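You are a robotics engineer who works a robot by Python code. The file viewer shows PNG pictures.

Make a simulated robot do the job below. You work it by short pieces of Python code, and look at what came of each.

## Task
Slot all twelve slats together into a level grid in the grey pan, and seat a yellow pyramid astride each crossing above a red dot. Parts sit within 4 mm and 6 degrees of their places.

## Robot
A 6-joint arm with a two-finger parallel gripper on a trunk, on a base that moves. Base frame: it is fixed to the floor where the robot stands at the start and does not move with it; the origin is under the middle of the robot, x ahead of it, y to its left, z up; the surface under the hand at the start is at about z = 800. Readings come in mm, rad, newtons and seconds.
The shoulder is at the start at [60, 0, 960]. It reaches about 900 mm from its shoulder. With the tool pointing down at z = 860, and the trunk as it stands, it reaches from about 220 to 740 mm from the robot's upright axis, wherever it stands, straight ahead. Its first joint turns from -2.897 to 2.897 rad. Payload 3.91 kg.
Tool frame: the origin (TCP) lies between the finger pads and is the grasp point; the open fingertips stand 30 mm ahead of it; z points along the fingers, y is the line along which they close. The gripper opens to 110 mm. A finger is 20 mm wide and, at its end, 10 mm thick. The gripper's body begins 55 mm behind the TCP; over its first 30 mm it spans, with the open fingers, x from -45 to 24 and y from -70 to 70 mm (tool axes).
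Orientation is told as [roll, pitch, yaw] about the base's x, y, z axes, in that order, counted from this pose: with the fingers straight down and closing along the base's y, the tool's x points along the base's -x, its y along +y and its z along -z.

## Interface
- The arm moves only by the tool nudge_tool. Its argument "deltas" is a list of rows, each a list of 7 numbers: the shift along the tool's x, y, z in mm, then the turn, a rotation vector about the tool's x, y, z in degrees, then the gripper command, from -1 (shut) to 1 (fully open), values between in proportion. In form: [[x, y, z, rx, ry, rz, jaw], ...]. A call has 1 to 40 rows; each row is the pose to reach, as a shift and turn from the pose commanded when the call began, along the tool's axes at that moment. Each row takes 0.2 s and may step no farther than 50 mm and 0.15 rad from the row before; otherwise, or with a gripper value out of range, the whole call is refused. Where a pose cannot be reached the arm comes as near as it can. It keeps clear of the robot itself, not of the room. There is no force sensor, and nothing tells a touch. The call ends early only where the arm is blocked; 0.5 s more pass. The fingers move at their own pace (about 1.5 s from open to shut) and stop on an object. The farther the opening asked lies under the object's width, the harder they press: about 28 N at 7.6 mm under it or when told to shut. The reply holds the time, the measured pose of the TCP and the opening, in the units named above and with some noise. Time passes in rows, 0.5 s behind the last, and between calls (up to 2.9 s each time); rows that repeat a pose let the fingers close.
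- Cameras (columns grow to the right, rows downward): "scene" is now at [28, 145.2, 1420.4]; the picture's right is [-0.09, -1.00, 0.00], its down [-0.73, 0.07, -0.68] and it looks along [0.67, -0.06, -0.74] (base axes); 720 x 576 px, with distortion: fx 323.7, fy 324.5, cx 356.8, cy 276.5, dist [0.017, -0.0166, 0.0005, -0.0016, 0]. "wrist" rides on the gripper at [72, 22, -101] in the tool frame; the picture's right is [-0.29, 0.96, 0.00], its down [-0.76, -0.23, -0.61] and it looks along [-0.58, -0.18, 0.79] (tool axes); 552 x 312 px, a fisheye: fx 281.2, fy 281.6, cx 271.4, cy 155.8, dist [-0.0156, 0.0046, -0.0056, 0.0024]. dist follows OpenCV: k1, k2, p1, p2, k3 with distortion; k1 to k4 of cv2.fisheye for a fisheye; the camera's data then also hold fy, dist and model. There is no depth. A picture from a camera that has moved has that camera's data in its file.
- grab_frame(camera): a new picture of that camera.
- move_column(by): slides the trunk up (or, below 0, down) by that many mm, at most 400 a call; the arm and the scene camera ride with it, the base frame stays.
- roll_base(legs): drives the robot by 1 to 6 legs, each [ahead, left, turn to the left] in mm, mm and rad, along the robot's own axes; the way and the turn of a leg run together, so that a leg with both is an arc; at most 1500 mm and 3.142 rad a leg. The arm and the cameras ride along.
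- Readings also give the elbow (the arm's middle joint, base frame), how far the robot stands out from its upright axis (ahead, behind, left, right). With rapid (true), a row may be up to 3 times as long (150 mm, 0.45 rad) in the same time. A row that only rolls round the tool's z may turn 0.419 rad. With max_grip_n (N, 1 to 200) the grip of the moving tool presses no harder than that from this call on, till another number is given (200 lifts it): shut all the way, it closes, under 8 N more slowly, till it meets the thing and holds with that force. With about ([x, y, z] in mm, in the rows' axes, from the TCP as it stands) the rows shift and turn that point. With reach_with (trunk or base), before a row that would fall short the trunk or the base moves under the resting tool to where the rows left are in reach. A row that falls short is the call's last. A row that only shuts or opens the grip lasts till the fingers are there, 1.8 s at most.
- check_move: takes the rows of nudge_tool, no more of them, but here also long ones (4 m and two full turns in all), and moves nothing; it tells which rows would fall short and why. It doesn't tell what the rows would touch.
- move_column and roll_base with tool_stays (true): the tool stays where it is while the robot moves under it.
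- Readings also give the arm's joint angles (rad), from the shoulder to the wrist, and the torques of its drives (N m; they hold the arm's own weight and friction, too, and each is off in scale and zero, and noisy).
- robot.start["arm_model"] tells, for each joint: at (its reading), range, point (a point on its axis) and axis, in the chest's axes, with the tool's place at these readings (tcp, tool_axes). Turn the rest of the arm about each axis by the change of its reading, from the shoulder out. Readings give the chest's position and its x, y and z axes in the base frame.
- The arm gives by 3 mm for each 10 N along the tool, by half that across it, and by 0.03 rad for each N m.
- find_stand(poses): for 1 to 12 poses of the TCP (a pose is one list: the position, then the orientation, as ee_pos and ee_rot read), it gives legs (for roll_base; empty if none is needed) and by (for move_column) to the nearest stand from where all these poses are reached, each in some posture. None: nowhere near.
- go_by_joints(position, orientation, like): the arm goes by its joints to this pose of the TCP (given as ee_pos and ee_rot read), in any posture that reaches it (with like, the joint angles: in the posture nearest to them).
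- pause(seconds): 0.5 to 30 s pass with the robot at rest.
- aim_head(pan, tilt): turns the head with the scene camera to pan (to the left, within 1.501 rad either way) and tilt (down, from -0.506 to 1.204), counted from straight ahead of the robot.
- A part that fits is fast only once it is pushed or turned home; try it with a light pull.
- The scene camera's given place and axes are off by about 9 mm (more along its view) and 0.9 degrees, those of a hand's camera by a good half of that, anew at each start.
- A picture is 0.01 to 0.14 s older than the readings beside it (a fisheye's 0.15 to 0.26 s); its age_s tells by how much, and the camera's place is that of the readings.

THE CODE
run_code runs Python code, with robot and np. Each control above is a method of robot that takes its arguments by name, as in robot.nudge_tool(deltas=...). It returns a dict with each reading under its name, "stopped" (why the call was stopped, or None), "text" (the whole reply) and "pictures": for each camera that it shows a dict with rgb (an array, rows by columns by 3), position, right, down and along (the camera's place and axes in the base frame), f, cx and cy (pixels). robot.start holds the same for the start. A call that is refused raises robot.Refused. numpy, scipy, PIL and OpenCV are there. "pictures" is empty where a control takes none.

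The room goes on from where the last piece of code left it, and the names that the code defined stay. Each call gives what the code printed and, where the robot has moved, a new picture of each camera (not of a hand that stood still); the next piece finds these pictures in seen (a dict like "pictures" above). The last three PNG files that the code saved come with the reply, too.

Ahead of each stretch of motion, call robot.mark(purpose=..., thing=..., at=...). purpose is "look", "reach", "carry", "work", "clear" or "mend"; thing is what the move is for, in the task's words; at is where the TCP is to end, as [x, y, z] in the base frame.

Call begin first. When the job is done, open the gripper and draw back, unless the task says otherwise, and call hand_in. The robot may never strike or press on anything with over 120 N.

Request:
begin()

```text
The code runs in /workdir/runs/start0.
t: 0.0
ee_pos: [398.6, -11.4, 1049.6]
ee_rot: [0.001, 0.0, 0.0]
width: 110.0
joint angles: [0.031, 0.103, 0.0, 1.588, 0.0, 1.45, -0.031]
joint torques: [0.19, -7.74, 0.16, -6.4, 0.06, 0.03, -0.07]
elbow: [66.9, 4.0, 1324.0]
trunk travel left (down, up): [-400.0, 190.0]
robot x, y, heading: [2.4, -0.4, 0.003]
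stands out: [443.0, 296.0, 296.0, 296.0]
chest position: [0.4, -0.8, 960.1]
chest axes: [[1.0, 0.0, -0.0003], [0.0, 1.0, -0.0004], [0.0003, 0.0004, 1.0]]
head pan, tilt: [-0.093, 0.827]
at 0 s; pictures: scene, wrist
```

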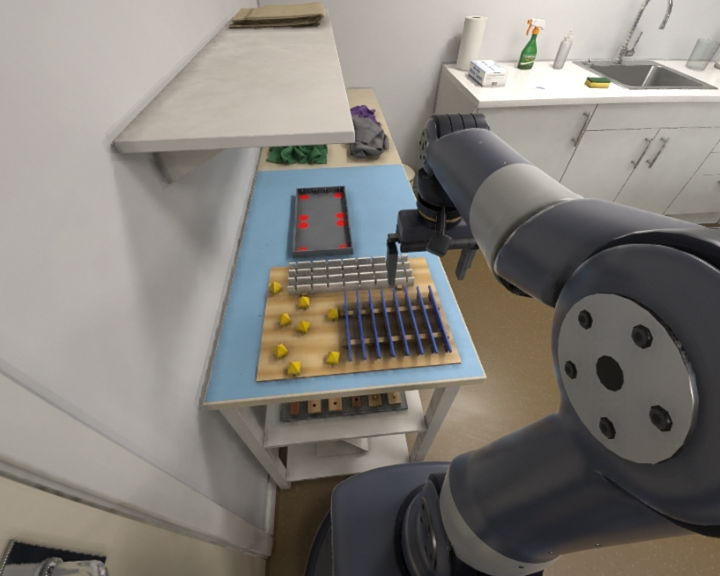

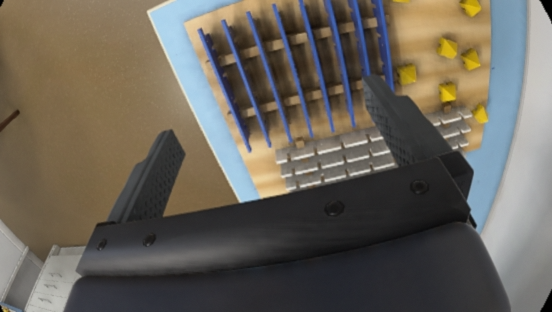

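```python
import cv2, json
from PIL import Image
s=robot.start
for k,v in s.items():
    if k!='pictures': print(k, v)
for c,p in s['pictures'].items():
    print(c,{k:v for k,v in p.items() if k!='rgb'})
def crop(img,x0,y0,x1,y1,sc,name):
    im=cv2.resize(img[y0:y1,x0:x1],None,fx=sc,fy=sc,interpolation=cv2.INTER_CUBIC)
    Image.fromarray(im).save(name)
S=s['pictures']['scene']['rgb']
crop(S,240,240,480,400,5,'a.png')
crop(S,270,175,380,265,9,'b.png')
crop(s['pictures']['wrist']['rgb'],140,0,510,220,3,'c.png')
```

```text
stopped None
text t: 0.0
ee_pos: [398.6, -11.4, 1049.6]
ee_rot: [0.001, 0.0, 0.0]
width: 110.0
joint angles: [0.031, 0.103, 0.0, 1.588, 0.0, 1.45, -0.031]
joint torques: [0.19, -7.74, 0.16, -6.4, 0.06, 0.03, -0.07]
elbow: [66.9, 4.0, 1324.0]
trunk travel left (down, up): [-400.0, 190.0]
robot x, y, heading: [2.4, -0.4, 0.003]
stands out: [443.0, 296.0, 296.0, 296.0]
chest position: [0.4, -0.8, 960.1]
chest axes: [[1.0, 0.0, -0.0003], [0.0, 1.0, -0.0004], [0.0003, 0.0004, 1.0]]
head pan, tilt: [-0.093, 0.827]
t 0.0
ee_pos [398.6, -11.4, 1049.6]
ee_rot [0.001, 0.0, 0.0]
width 110.0
joint angles [0.031, 0.103, 0.0, 1.588, 0.0, 1.45, -0.031]
joint torques [0.19, -7.74, 0.16, -6.4, 0.06, 0.03, -0.07]
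elbow [66.9, 4.0, 1324.0]
trunk travel left (down, up) [-400.0, 190.0]
robot x, y, heading [2.4, -0.4, 0.003]
stands out [443.0, 296.0, 296.0, 296.0]
chest position [0.4, -0.8, 960.1]
chest axes [[1.0, 0.0, -0.0003], [0.0, 1.0, -0.0004], [0.0003, 0.0004, 1.0]]
head pan, tilt [-0.093, 0.827]
arm_model {'at': [0.03229, 0.10315, 0.0, 1.5886, 0.0, 1.44967, -0.03211], 'range': [[-2.86234, 2.86234], [-1.46608, 2.05949], [0.0, 0.0], [0.03491, 2.6529], [-2.86234, 2.86234], [-2.00713, 2.00713], [-3.00197, 3.00197]], 'point': [[59.8, -0.3, -165.5], [59.8, -0.4, 0.2], [71.0, -0.8, 108.8], [67.3, -0.8, 365.3], [170.4, -4.1, 322.6], [397.1, -11.4, 295.1], [397.1, -11.4, 225.1]], 'axis': [[0.0003, 0.0004, -1.0], [0.0322, 0.9995, 0.0004], [0.0, 0.0, 0.0], [0.0322, 0.9995, 0.0004], [0.9922, -0.032, -0.1205], [0.0322, 0.9995, 0.0004], [0.0002, 0.0004, -1.0]], 'slides': [False, False, False, False, False, False, False], 'tcp': [397.1, -11.3, 90.1], 'tool_axes': [[-1.0, 0.0, -0.0002], [0.0, 1.0, 0.0004], [0.0002, 0.0004, -1.0]]}
scene {'position': array([  28. ,  145.2, 1420.4]), 'right': array([-9.270e-02, -9.957e-01,  5.000e-04]), 'down': array([-0.7332,  0.0679, -0.6766]), 'along': array([ 0.6737, -0.063 , -0.7363]), 'f': 323.7, 'cx': 356.8, 'cy': 276.5, 'fy': 324.5, 'dist': array([ 0.017 , -0.0166,  0.0005, -0.0016,  0.    ]), 'model': 'radial', 'age_s': 0.016}
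wrist {'position': array([ 324.6,   12.4, 1150.3]), 'right': array([2.904e-01, 9.569e-01, 6.000e-04]), 'down': array([ 0.7603, -0.2312,  0.6071]), 'along': array([ 0.581 , -0.1759, -0.7947]), 'f': 281.2, 'cx': 271.4, 'cy': 155.8, 'fy': 281.6, 'dist': array([-0.0156,  0.0046, -0.0056,  0.0024]), 'model': 'fisheye', 'age_s': 0.246}
at 0 s; pictures: a.png, b.png, c.png
```

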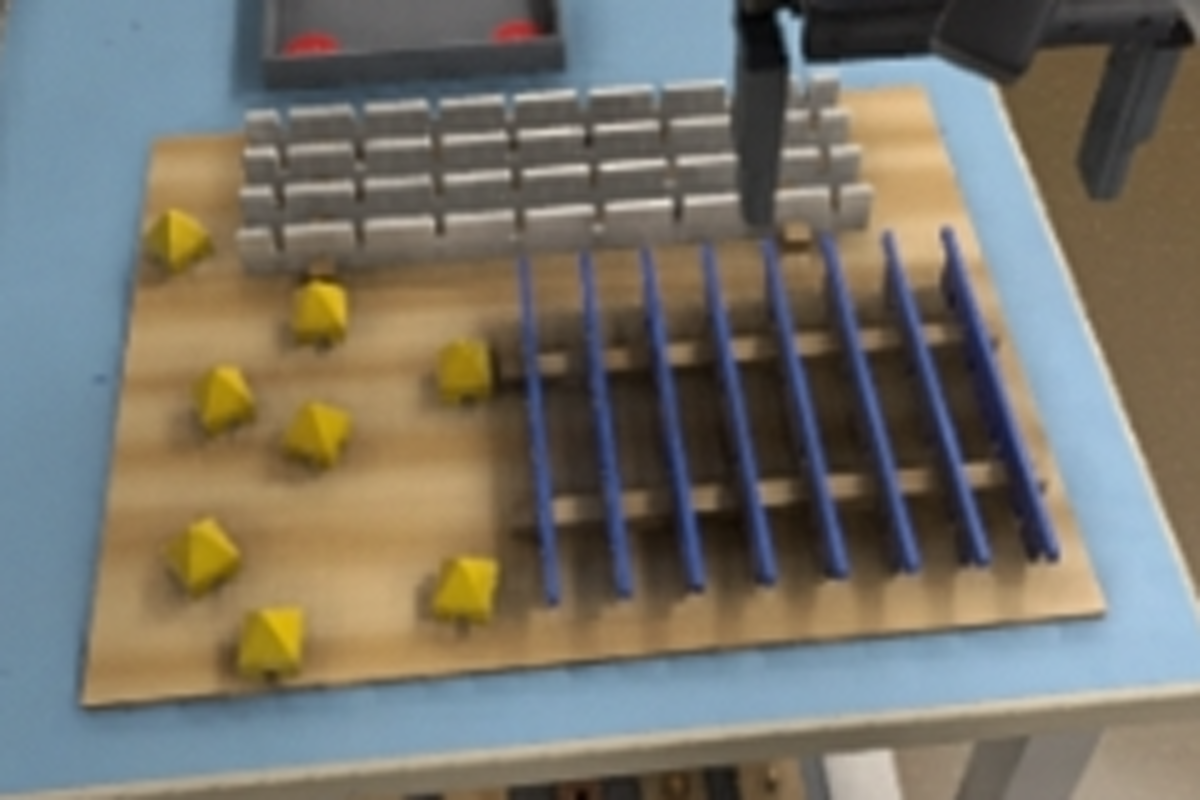

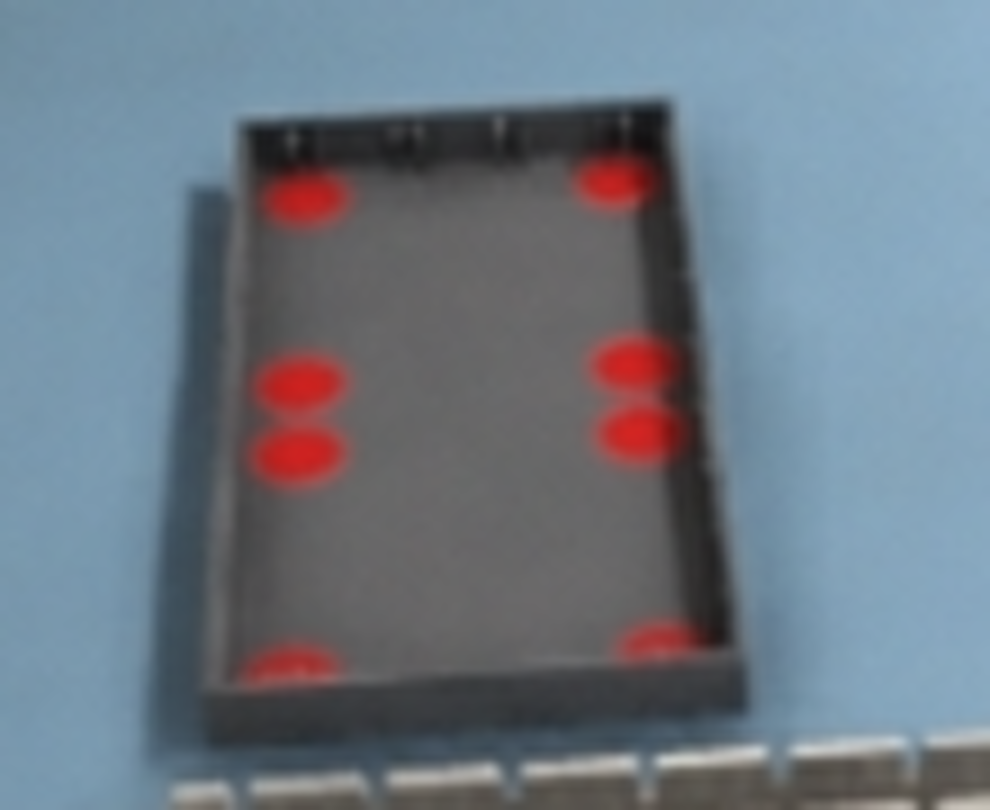

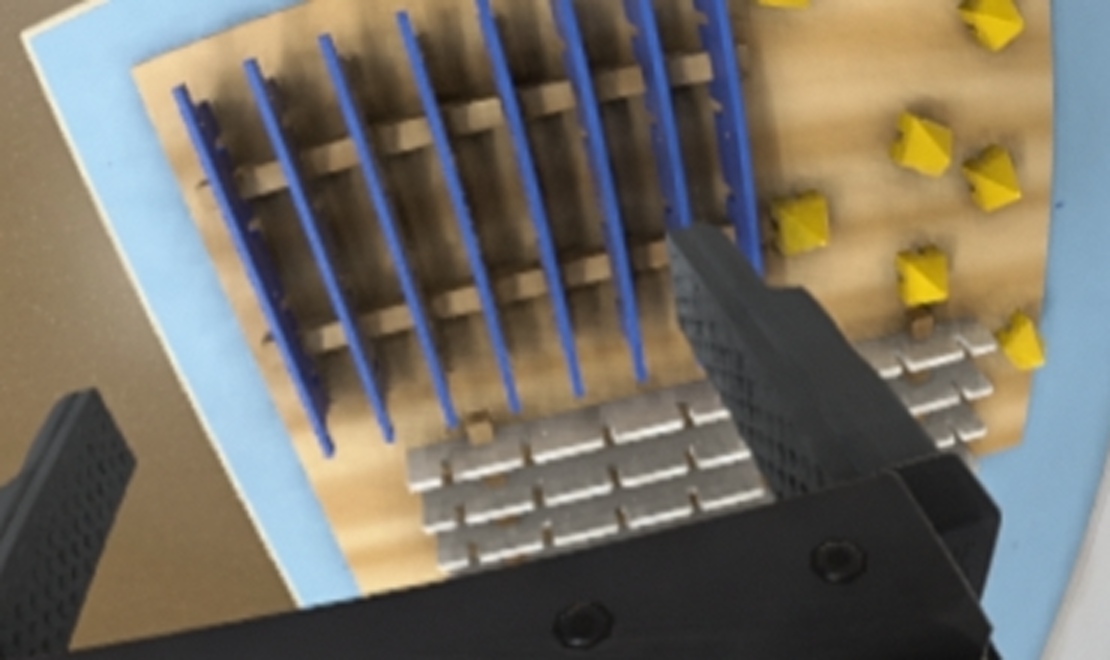

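```python
from scipy.spatial.transform import Rotation as Rot
from scipy.optimize import least_squares
def camR(p): return np.stack([p['right'],p['down'],p['along']],1)
def proj(p,P):
    P=np.atleast_2d(np.array(P,float))
    R=camR(p); q=(P-p['position'])@R
    d=p['dist']
    if p['model']=='fisheye':
        r=np.hypot(q[:,0],q[:,1]); th=np.arctan2(r,q[:,2])
        td=th*(1+d[0]*th**2+d[1]*th**4+d[2]*th**6+d[3]*th**8)
        k=td/np.maximum(r,1e-9); x=q[:,0]*k; y=q[:,1]*k
    else:
        a=q[:,0]/q[:,2]; b=q[:,1]/q[:,2]; r2=a*a+b*b
        k=1+d[0]*r2+d[1]*r2**2+d[4]*r2**3
        x=a*k+2*d[2]*a*b+d[3]*(r2+2*a*a); y=b*k+d[2]*(r2+2*b*b)+2*d[3]*a*b
    return np.stack([p['f']*x+p['cx'],p['fy']*y+p['cy']],1)
def ray(p,uv):
    uv=np.atleast_2d(np.array(uv,float))
    K=np.array([[p['f'],0,p['cx']],[0,p['fy'],p['cy']],[0,0,1]])
    if p['model']=='fisheye':
        x=(uv[:,0]-p['cx'])/p['f']; y=(uv[:,1]-p['cy'])/p['fy']; td=np.hypot(x,y); th=td.copy(); d=p['dist']
        for i in range(20): th=td/(1+d[0]*th**2+d[1]*th**4+d[2]*th**6+d[3]*th**8)
        k=np.sin(th)/np.maximum(td,1e-9); q=np.stack([x*k,y*k,np.cos(th)],1)
    else:
        n=cv2.undistortPoints(uv.reshape(-1,1,2),K,p['dist']).reshape(-1,2)
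        q=np.c_[n,np.ones(len(n))]; q/=np.linalg.norm(q,axis=1)[:,None]
    return q@camR(p).T
def hit(p,uv,z):
    r=ray(p,uv); t=(z-p['position'][2])/r[:,2]
    return p['position']+r*t[:,None]
def avg(cam,n=12):
    ps=[robot.grab_frame(camera=cam) for i in range(n)]
    pp=[x['pictures'][cam] for x in ps]
    p=dict(pp[-1]); p['rgb']=np.mean([x['rgb'].astype(np.float32) for x in pp],0)
    for k in ['position','right','down','along']: p[k]=np.mean([x[k] for x in pp],0)
    p['ee']=np.mean([x['ee_pos'] for x in ps if 'ee_pos' in x],0) if 'ee_pos' in ps[0] else None
    p['rot']=np.mean([x['ee_rot'] for x in ps if 'ee_rot' in x],0) if 'ee_rot' in ps[0] else None
    return p
r=robot.grab_frame(camera='scene'); print(r.keys(), r['text'])
S0=avg('scene',16); W0=avg('wrist',16)
def u8(a): return np.clip(a,0,255).astype(np.uint8)
def crop(img,x0,y0,x1,y1,sc,name,gam=1):
    im=cv2.resize(np.float32(img[y0:y1,x0:x1]),None,fx=sc,fy=sc,interpolation=cv2.INTER_LANCZOS4)
    im=255*(np.clip(im,0,255)/255)**gam
    Image.fromarray(u8(im)).save(name)
def ortho(p,x0,x1,y0,y1,z,sc,name=None,grid=20,gam=1):
    xs=x1-(np.arange(int((x1-x0)*sc))+.5)/sc; ys=y1-(np.arange(int((y1-y0)*sc))+.5)/sc
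    Y,X=np.meshgrid(ys,xs)
    uv=proj(p,np.stack([X.ravel(),Y.ravel(),np.full(X.size,z)],1)).astype(np.float32)
    im=cv2.remap(np.float32(p['rgb']),uv[:,0].reshape(X.shape),uv[:,1].reshape(X.shape),cv2.INTER_CUBIC)
    im=u8(255*(np.clip(im,0,255)/255)**gam).copy()
    if grid:
        for x in np.arange(np.ceil(x0/grid)*grid,x1,grid):
            v=int((x1-x)*sc); cv2.line(im,(0,v),(8,v),(255,0,0),1); cv2.putText(im,str(int(x)),(10,v+4),0,.4,(255,0,0),1)
        for y in np.arange(np.ceil(y0/grid)*grid,y1,grid):
            u=int((y1-y)*sc); cv2.line(im,(u,0),(u,8),(255,0,0),1); cv2.putText(im,str(int(y)),(u-12,20),0,.4,(255,0,0),1)
    if name: Image.fromarray(im).save(name)
    return im
ortho(S0,240,1000,-150,400,800,1.6,'a.png',grid=50)
crop(S0['rgb'],270,175,380,265,9,'b.png',.7)
ortho(W0,240,600,-150,400,800,2,'c.png',grid=50)
print(S0['position'],W0['position'],W0['ee'])
```

```text
dict_keys(['stopped', 'text', 'taken', 'pictures']) taken
[  28.   145.2 1420.4] [ 324.6   12.4 1150.3] None
at 0 s; pictures: a.png, b.png, c.png
```

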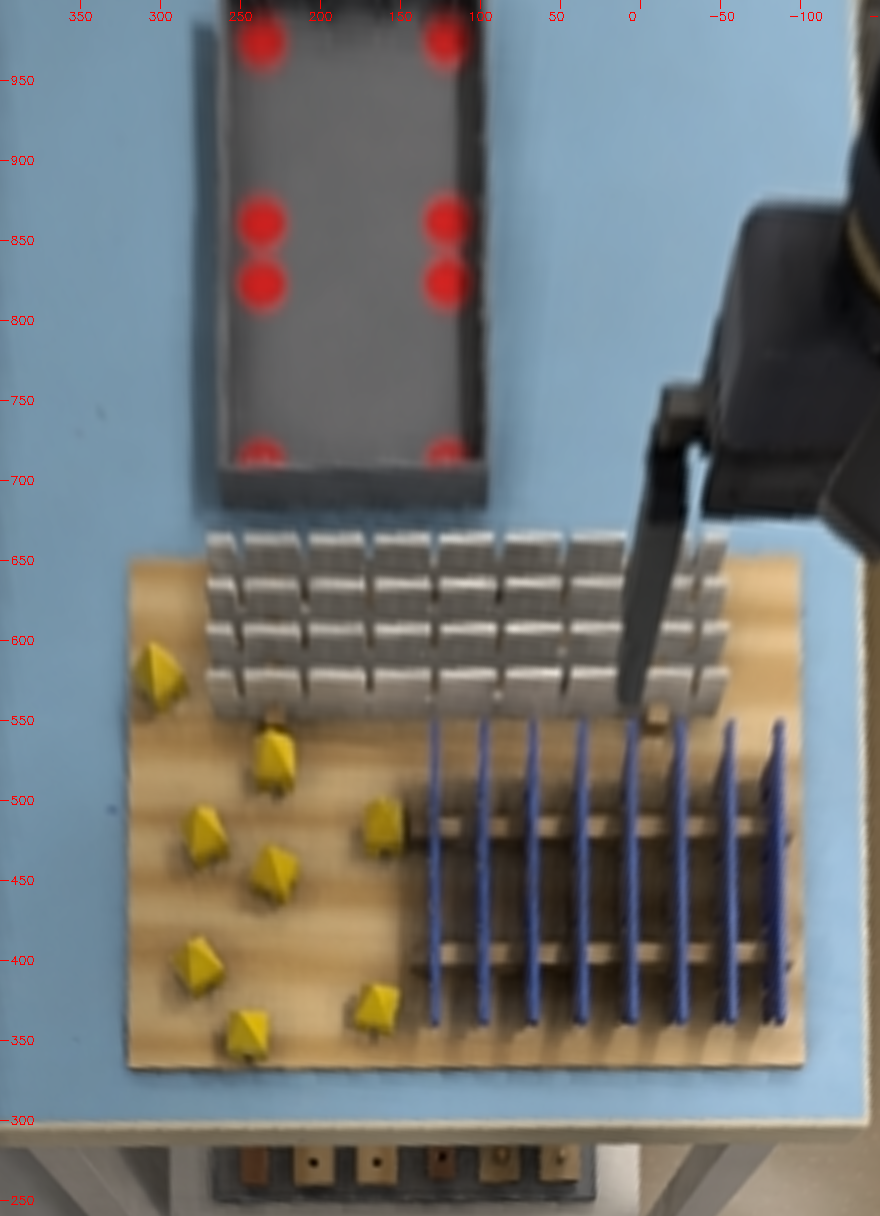

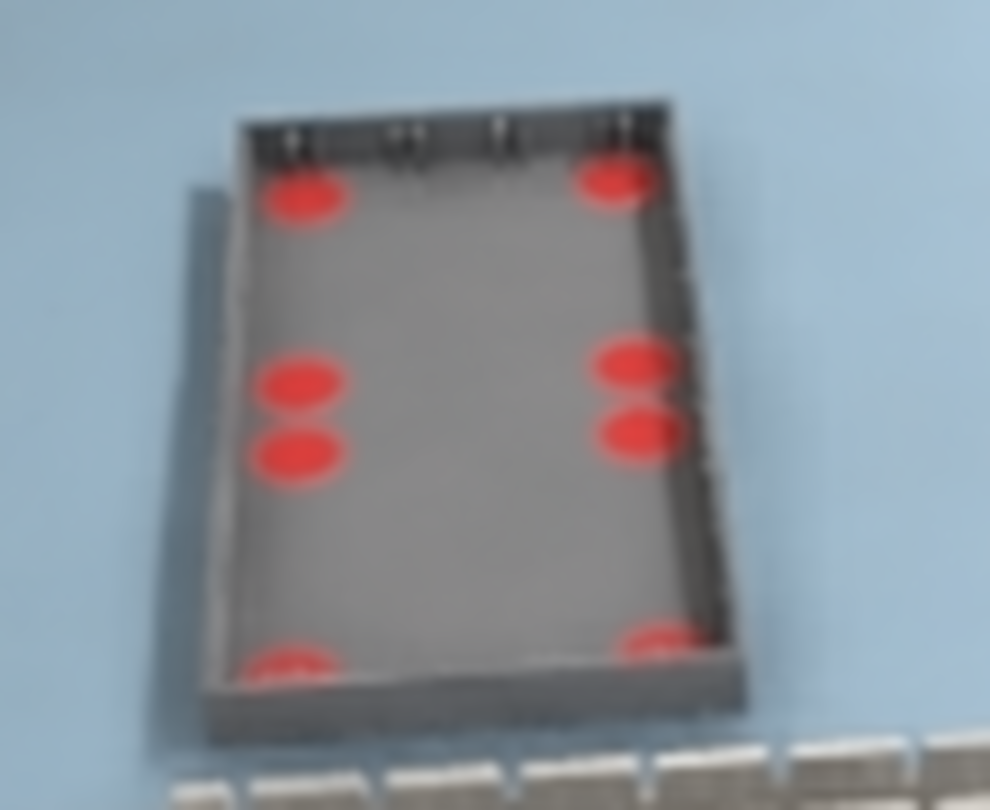

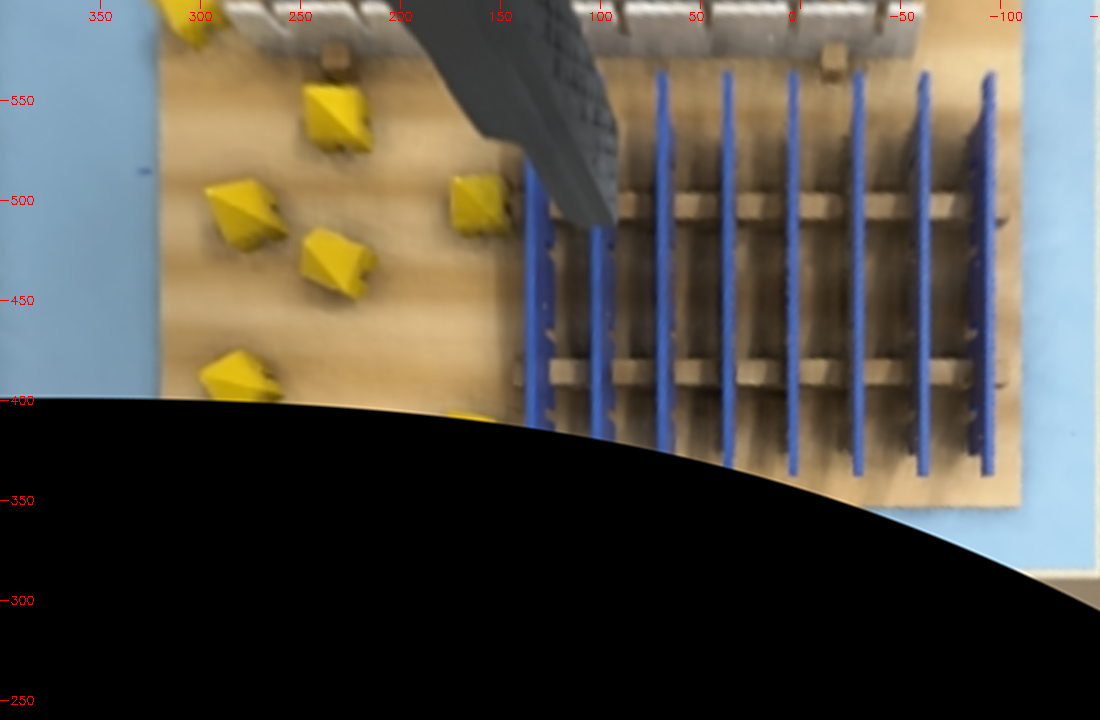

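```python
ortho(S0,-200,2600,-2000,600,0,0.35,'a.png',grid=200)
ortho(W0,-200,2600,-2000,600,0,0.35,'b.png',grid=200)
crop(S0['rgb'],0,0,720,576,2,'c.png')
print('table corners',hit(S0,[[204,404],[486,377],[257,171],[402,165],[373,88]],800))
r=ray(S0,[[113,144],[354,133],[330,10],[240,10]])
for yy in (400,420,440):
    t=(yy-S0['position'][1])/r[0,1]; P=S0['position']+t*r[0]; print(P, hit(S0,[[354,133],[330,10],[240,10]],P[2]))
print(hit(W0,[[18,112],[2,128]],0))
print(hit(S0,[[284,488],[415,466],[275,490],[272,555]],0))
```

```text
table corners [[ 295.14181268  411.89185878  800.        ]
 [ 297.32753503 -142.94489235  800.        ]
 [1155.41771765  409.86958107  800.        ]
 [1151.1806136  -132.25116852  800.        ]
 [1998.56240332 -129.63723255  800.        ]]
[ 433.56781998  400.         1240.52630342] [[ 438.13874024  110.40067731 1240.52630342]
 [1292.61072877  108.18444011 1240.52630342]
 [1317.42704013  380.14444964 1240.52630342]]
[ 465.40202877  420.         1226.40748893] [[ 470.33173398  107.66917631 1226.40748893]
 [1391.87373731  105.27898015 1226.40748893]
 [1418.6379538   398.5859292  1226.40748893]]
[ 497.23623756  440.         1212.28867444] [[ 502.52472772  104.93767532 1212.28867444]
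 [1491.13674584  102.37352019 1212.28867444]
 [1519.84886746  417.02740876 1212.28867444]]
[[  360.07531875 -1685.72391797     0.        ]
 [  374.3684667  -1994.82428051     0.        ]]
[[ 293.22222371  390.54354631    0.        ]
 [ 318.11876723 -109.31648609    0.        ]
 [ 290.04242004  423.27730668    0.        ]
 [ 105.52004787  419.02393654    0.        ]]
at 0 s; pictures: a.png, b.png, c.png
```

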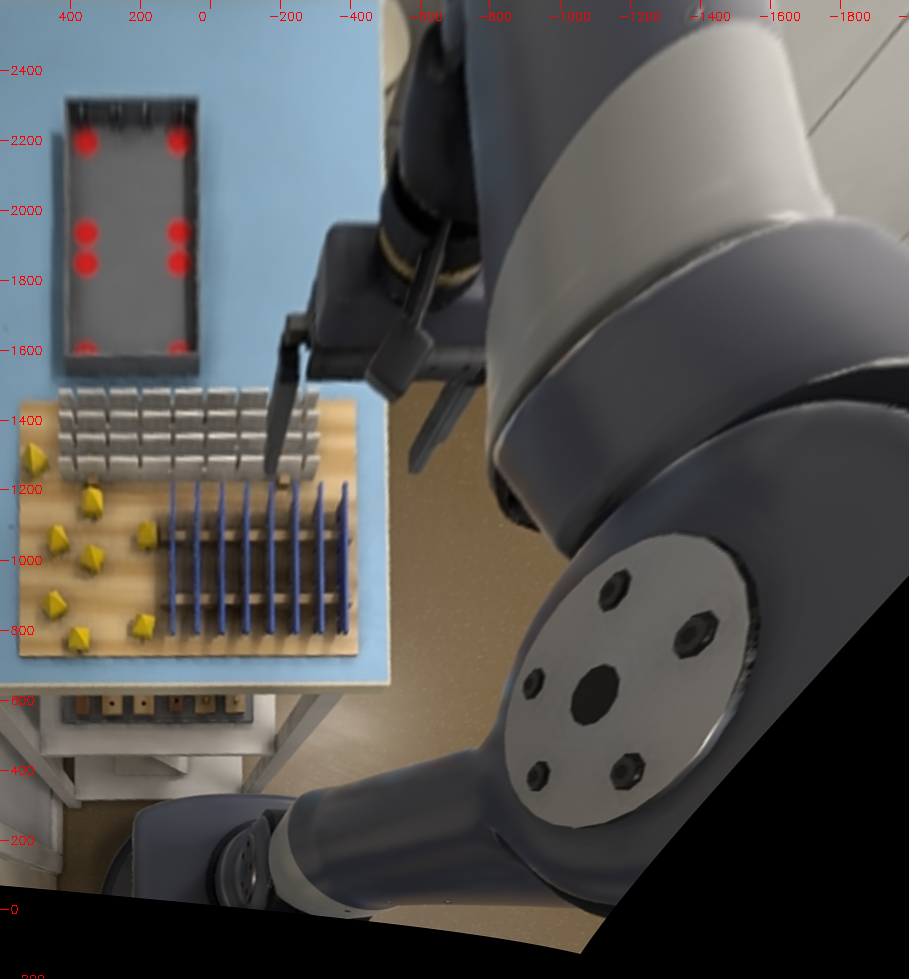

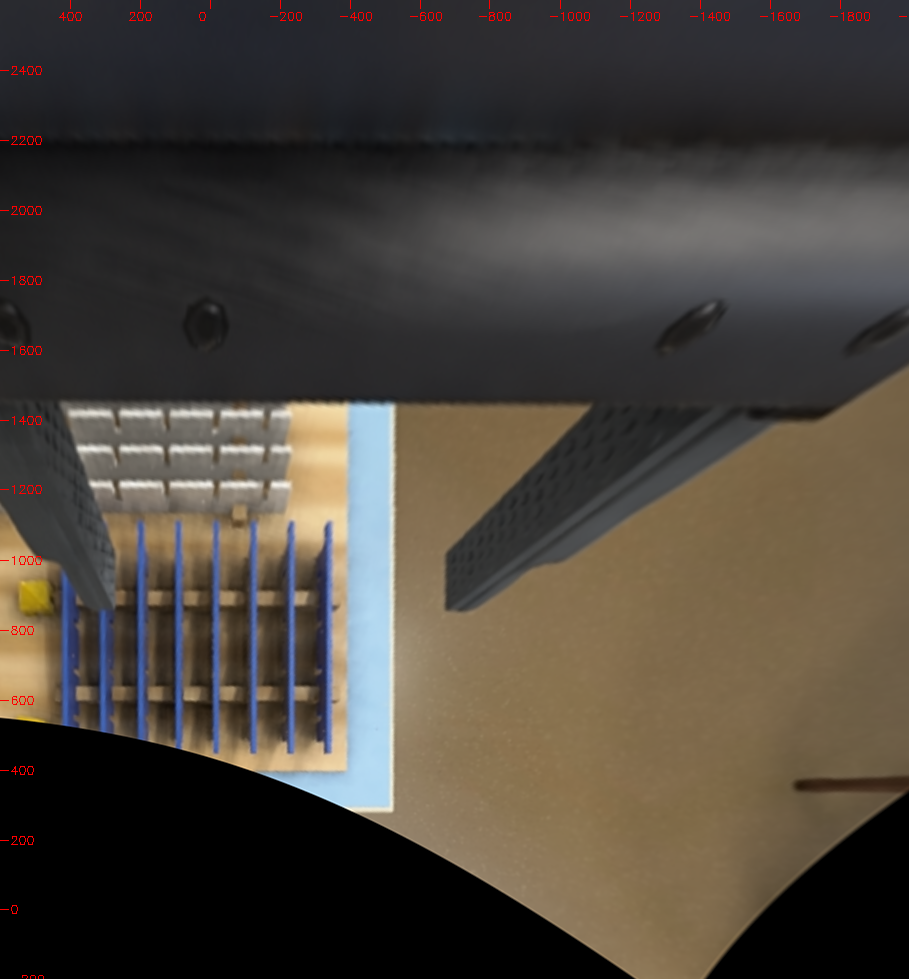

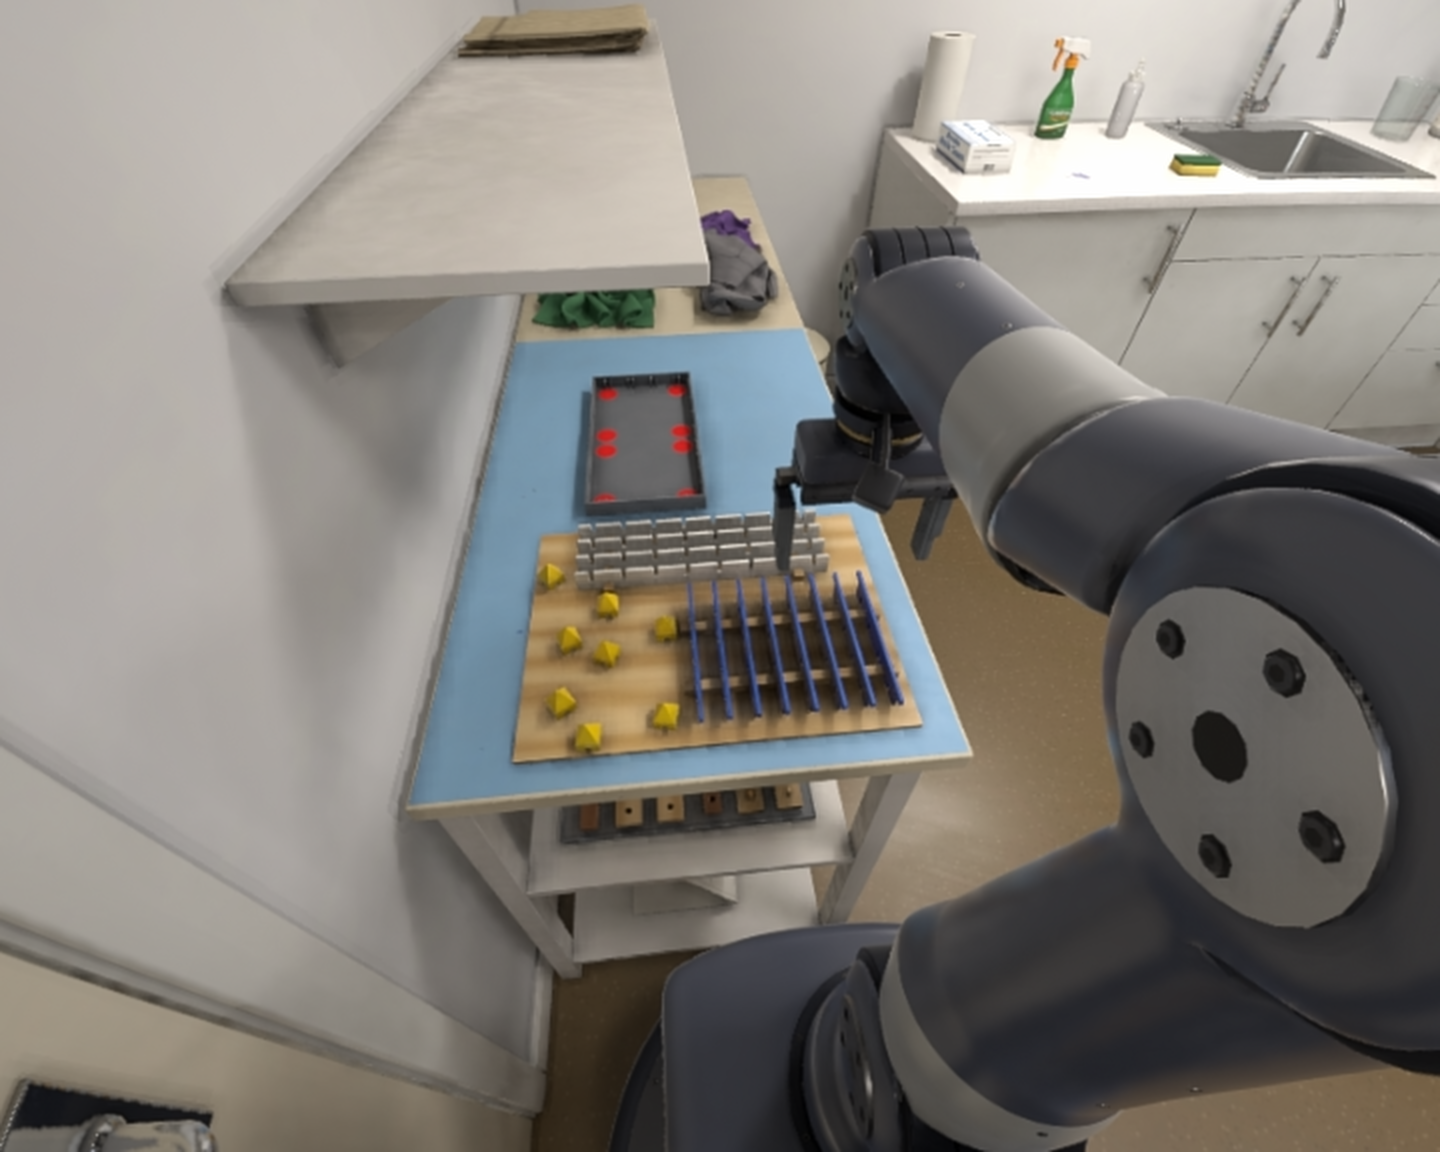

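```python
robot.mark(purpose="reach",thing="slats and grey pan (stand at the table's long side)",at=[668,-50,1050])
r=robot.roll_base(legs=[[-8,-135,0],[0,-490,1.568],[0,-350,0]])
print(r['text'])
```

```text
t: 7.2
ee_pos: [659.7, -31.7, 1049.6]
ee_rot: [0.0, 0.0, 1.61]
width: 110.0
joint angles: [0.031, 0.103, 0.0, 1.59, 0.0, 1.449, -0.031]
joint torques: [-0.14, -7.76, 0.19, -6.39, -0.04, 0.02, -0.02]
elbow: [661.7, -361.1, 1324.0]
trunk travel left (down, up): [-400.0, 190.0]
robot x, y, heading: [664.5, -430.6, 1.612]
stands out: [443.0, 296.0, 296.0, 296.0]
chest position: [663.0, -429.4, 959.6]
chest axes: [[-0.0387, 0.9993, -0.0003], [-0.9993, -0.0387, -0.0007], [-0.0007, 0.0002, 1.0]]
head pan, tilt: [-0.093, 0.827]
cut short: leg 2
at 7 s; pictures: scene, wrist
```

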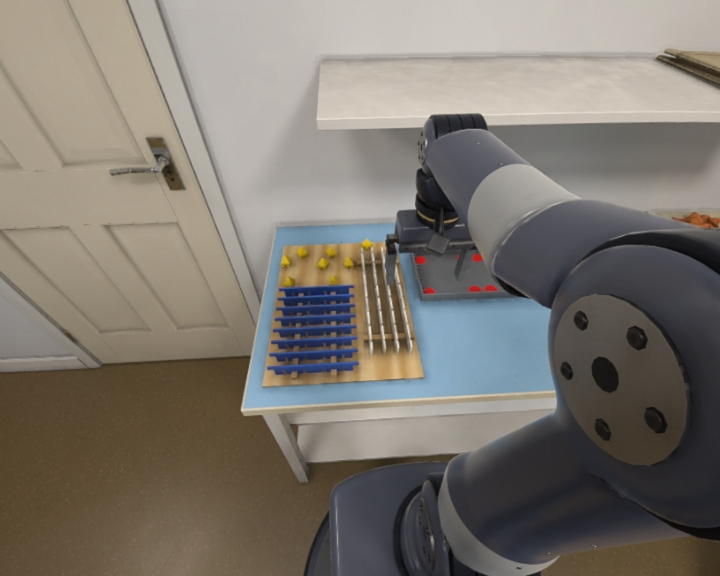

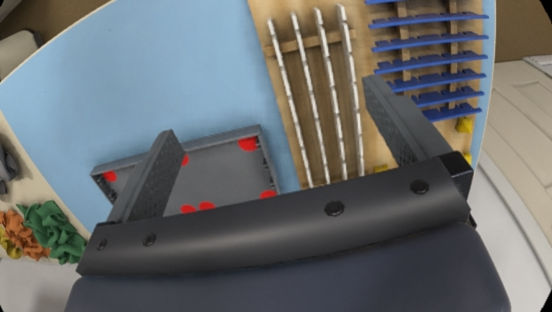

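```python
print({k:v for k,v in r.items() if k not in('text','pictures')})
S1=avg('scene',16); W1=avg('wrist',16)
ortho(S1,240,1100,-200,450,800,1.4,'a.png',grid=50)
ortho(W1,240,1100,-200,450,800,1.4,'b.png',grid=50)
crop(S1['rgb'],230,220,560,576,3,'c.png')
print('leg foot',hit(S1,[[301,483],[308,480]],0))
print('wall/floor',hit(S1,[[100,366],[250,356]],0))
print(hit(S1,[[241,410],[555,390],[277,226]],800))
for z in (1200,1225,1250): print(hit(S1,[[317,120],[320,59],[317,129]],z))
```

```text
{'stopped': None, 't': 7.2, 'ee_pos': [659.7, -31.7, 1049.6], 'ee_rot': [0.0, 0.0, 1.61], 'width': 110.0, 'joint angles': [0.031, 0.103, 0.0, 1.59, 0.0, 1.449, -0.031], 'joint torques': [-0.14, -7.76, 0.19, -6.39, -0.04, 0.02, -0.02], 'elbow': [661.7, -361.1, 1324.0], 'trunk travel left (down, up)': [-400.0, 190.0], 'robot x, y, heading': [664.5, -430.6, 1.612], 'stands out': [443.0, 296.0, 296.0, 296.0], 'chest position': [663.0, -429.4, 959.6], 'chest axes': [[-0.0387, 0.9993, -0.0003], [-0.9993, -0.0387, -0.0007], [-0.0007, 0.0002, 1.0]], 'head pan, tilt': [-0.093, 0.827], 'cut short': 'leg 2'}
leg foot [[ 324.7660268  -139.18123191    0.        ]
 [ 350.44721965 -130.97005242    0.        ]]
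wall/floor [[-652.13387659  389.32031398    0.        ]
 [  44.51485225  402.58043759    0.        ]]
[[ 313.42677434 -165.85866099  800.        ]
 [ 922.43861391 -160.46106945  800.        ]
 [ 319.00271179  382.1007224   800.        ]]
[[ 482.41966532  148.2840299  1200.        ]
 [ 479.86187729  501.21308678 1200.        ]
 [ 483.36628664  113.77900089 1200.        ]]
[[ 486.43468288   85.26950086 1225.        ]
 [ 484.16715676  398.14759804 1225.        ]
 [ 487.27388007   54.6801583  1225.        ]]
[[ 490.44970043   22.25497182 1250.        ]
 [ 488.47243623  295.0821093  1250.        ]
 [ 491.18147351   -4.41868429 1250.        ]]
at 7 s; pictures: a.png, b.png, c.png
```

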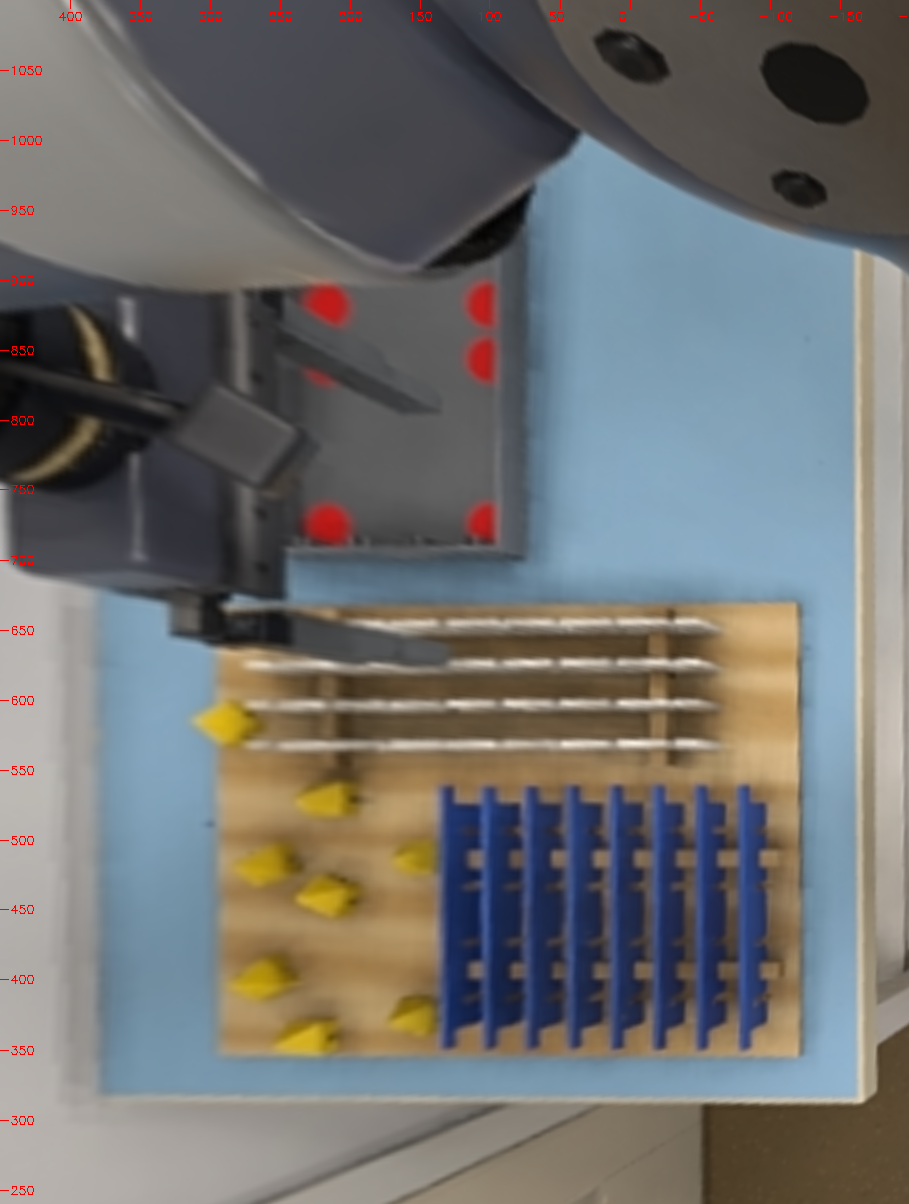

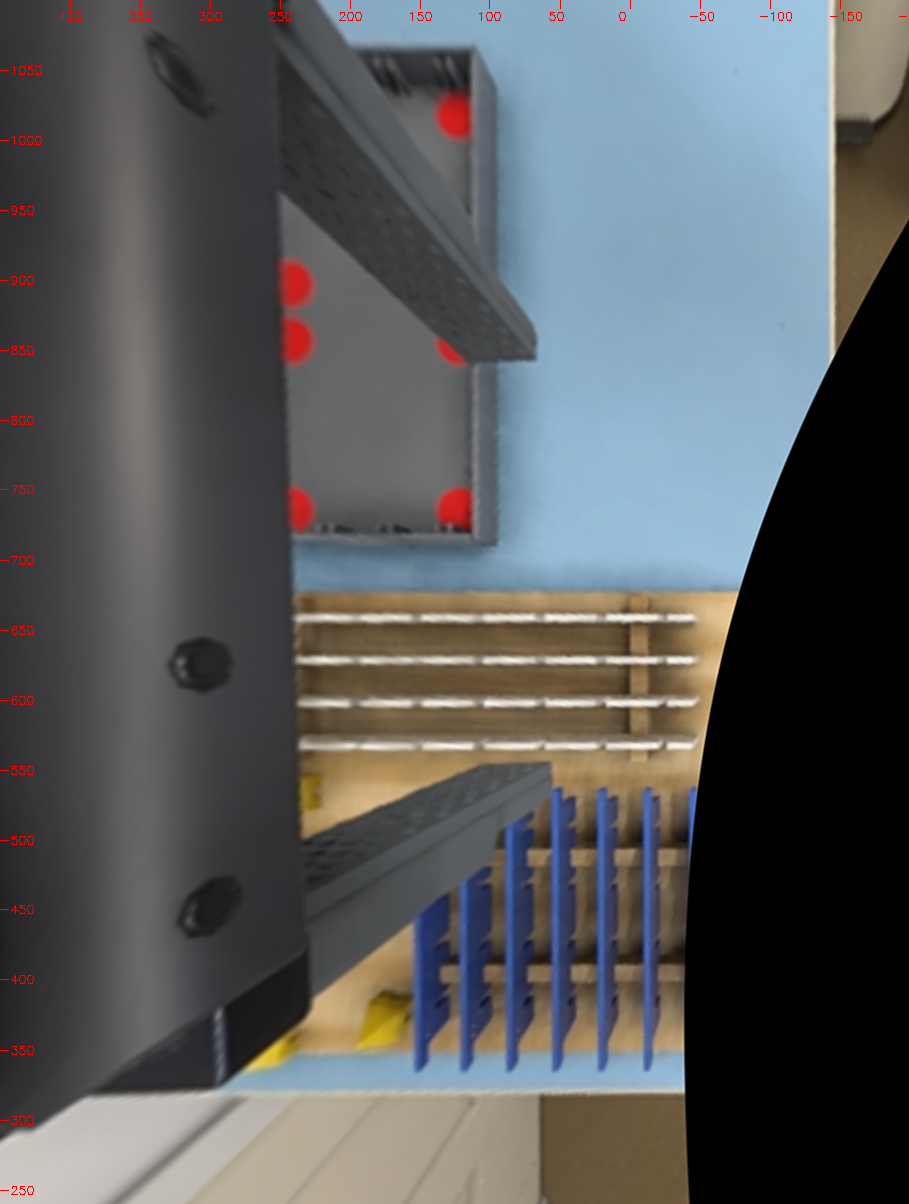

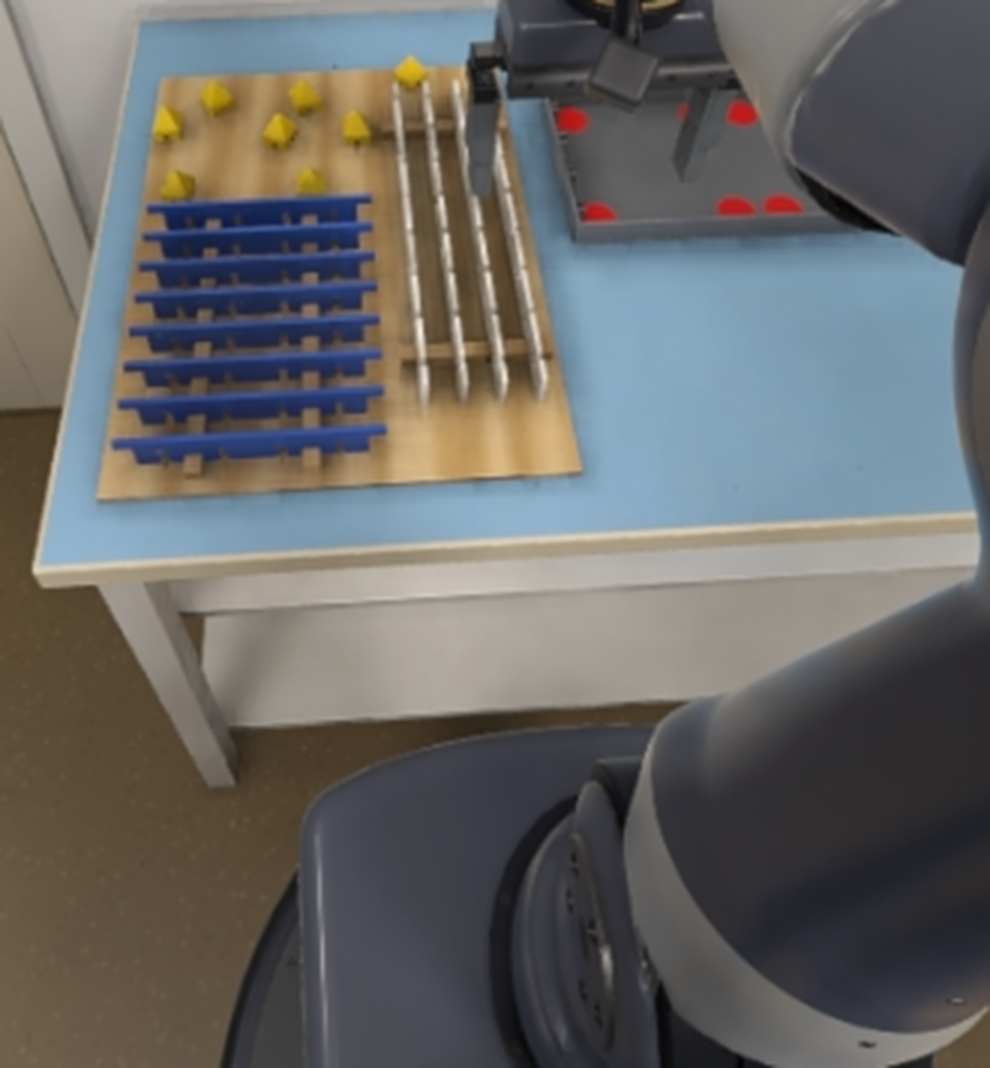

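```python
R0=np.diag([-1.,1,-1])
def Rtool(rpy): return Rot.from_euler('xyz',rpy).as_matrix()@R0
for W,rr in ((W0,robot.start),(W1,r)):
    Rt=Rtool(rr['ee_rot']); print((W['position']-rr['ee_pos'])@Rt, (Rt.T@camR(W)).T.round(4))
print(W1['position'], r['pictures']['wrist']['position'], seen['wrist']['position'], seen['wrist']['along'], r['pictures']['wrist']['along'], W1['along'])
def cropg(img,x0,y0,x1,y1,sc,name,gam=1,step=20,pts=None,lines=None):
    im=cv2.resize(np.float32(img[y0:y1,x0:x1]),None,fx=sc,fy=sc,interpolation=cv2.INTER_CUBIC)
    im=u8(255*(np.clip(im,0,255)/255)**gam).copy()
    f=lambda u,v:((u-x0+.5)*sc-.5,(v-y0+.5)*sc-.5)
    for u in range(int(np.ceil(x0/step)*step),x1,step):
        a=int(f(u,0)[0]); cv2.line(im,(a,0),(a,8),(255,0,0),1); cv2.putText(im,str(u),(a-12,20),0,.4,(255,0,0),1)
    for v in range(int(np.ceil(y0/step)*step),y1,step):
        b=int(f(0,v)[1]); cv2.line(im,(0,b),(8,b),(255,0,0),1); cv2.putText(im,str(v),(10,b+4),0,.4,(255,0,0),1)
    if pts is not None:
        for u,v in pts:
            a,b=f(u,v)
            if abs(a)<1e4 and abs(b)<1e4: cv2.circle(im,(int(a*16),int(b*16)),32,(0,255,0),-1,cv2.LINE_AA,4)
    if lines is not None:
        for L in lines:
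            col=(0,255,0)
            if isinstance(L,tuple): L,col=L
            q=np.array([f(u,v) for u,v in L]); 
            cv2.polylines(im,[np.int32(np.clip(q,-1e4,1e4)*16)],False,col,1,cv2.LINE_AA,4)
    if name: Image.fromarray(im).save(name)
    return im
cropg(S1['rgb'],235,220,435,420,6,'a.png')
cropg(W1['rgb'],230,0,500,200,5,'b.png')
cropg(W1['rgb'],80,110,290,230,6,'c.png',.7)
```

```text
[  74.           23.90068808 -100.67614965] [[-2.904e-01  9.569e-01  4.000e-04]
 [-7.603e-01 -2.306e-01 -6.073e-01]
 [-5.810e-01 -1.767e-01  7.945e-01]]
[ 69.77363884  22.4519336  -99.7       ] [[-0.2903  0.9569  0.0017]
 [-0.7606 -0.2297 -0.6072]
 [-0.5807 -0.1777  0.7945]]
Traceback (most recent call last):
  File "code6", line 6, in <module>
    print(W1['position'], r['pictures']['wrist']['position'], seen['wrist']['position'], seen['wrist']['along'], r['pictures']['wrist']['along'], W1['along'])
                          ~~~~~~~~~~~~~^^^^^^^^^
KeyError: 'wrist'
at 7 s; pictures: none, as the robot has not moved
```

```python
print(W1['position'], seen['wrist']['position'], seen['wrist']['along'], W1['along'])
def cropg(img,x0,y0,x1,y1,sc,name,gam=1,step=20,pts=None,lines=None):
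    im=cv2.resize(np.float32(img[y0:y1,x0:x1]),None,fx=sc,fy=sc,interpolation=cv2.INTER_CUBIC)
    im=u8(255*(np.clip(im,0,255)/255)**gam).copy()
    f=lambda u,v:((u-x0+.5)*sc-.5,(v-y0+.5)*sc-.5)
    for u in range(int(np.ceil(x0/step)*step),x1,step):
        a=int(f(u,0)[0]); cv2.line(im,(a,0),(a,8),(255,0,0),1); cv2.putText(im,str(u),(a-12,20),0,.4,(255,0,0),1)
    for v in range(int(np.ceil(y0/step)*step),y1,step):
        b=int(f(0,v)[1]); cv2.line(im,(0,b),(8,b),(255,0,0),1); cv2.putText(im,str(v),(10,b+4),0,.4,(255,0,0),1)
    if pts is not None:
        for u,v in pts:
            a,b=f(u,v)
            if abs(a)<1e4 and abs(b)<1e4: cv2.circle(im,(int(a*16),int(b*16)),32,(0,255,0),-1,cv2.LINE_AA,4)
    if lines is not None:
        for L in lines:
            col=(0,255,0)
            if isinstance(L,tuple): L,col=L
            q=np.array([f(u,v) for u,v in L]); 
            cv2.polylines(im,[np.int32(np.clip(q,-1e4,1e4)*16)],False,col,1,cv2.LINE_AA,4)
    if name: Image.fromarray(im).save(name)
    return im
cropg(S1['rgb'],235,220,435,420,6,'a.png')
cropg(W1['rgb'],230,0,500,200,5,'b.png')
cropg(W1['rgb'],80,110,290,230,6,'c.png',.7)
```

```text
[ 640.  -102.3 1149.3] [ 640.  -102.3 1149.3] [ 0.1548  0.5872 -0.7945] [ 0.1548  0.5872 -0.7945]
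at 7 s; pictures: a.png, b.png, c.png
```

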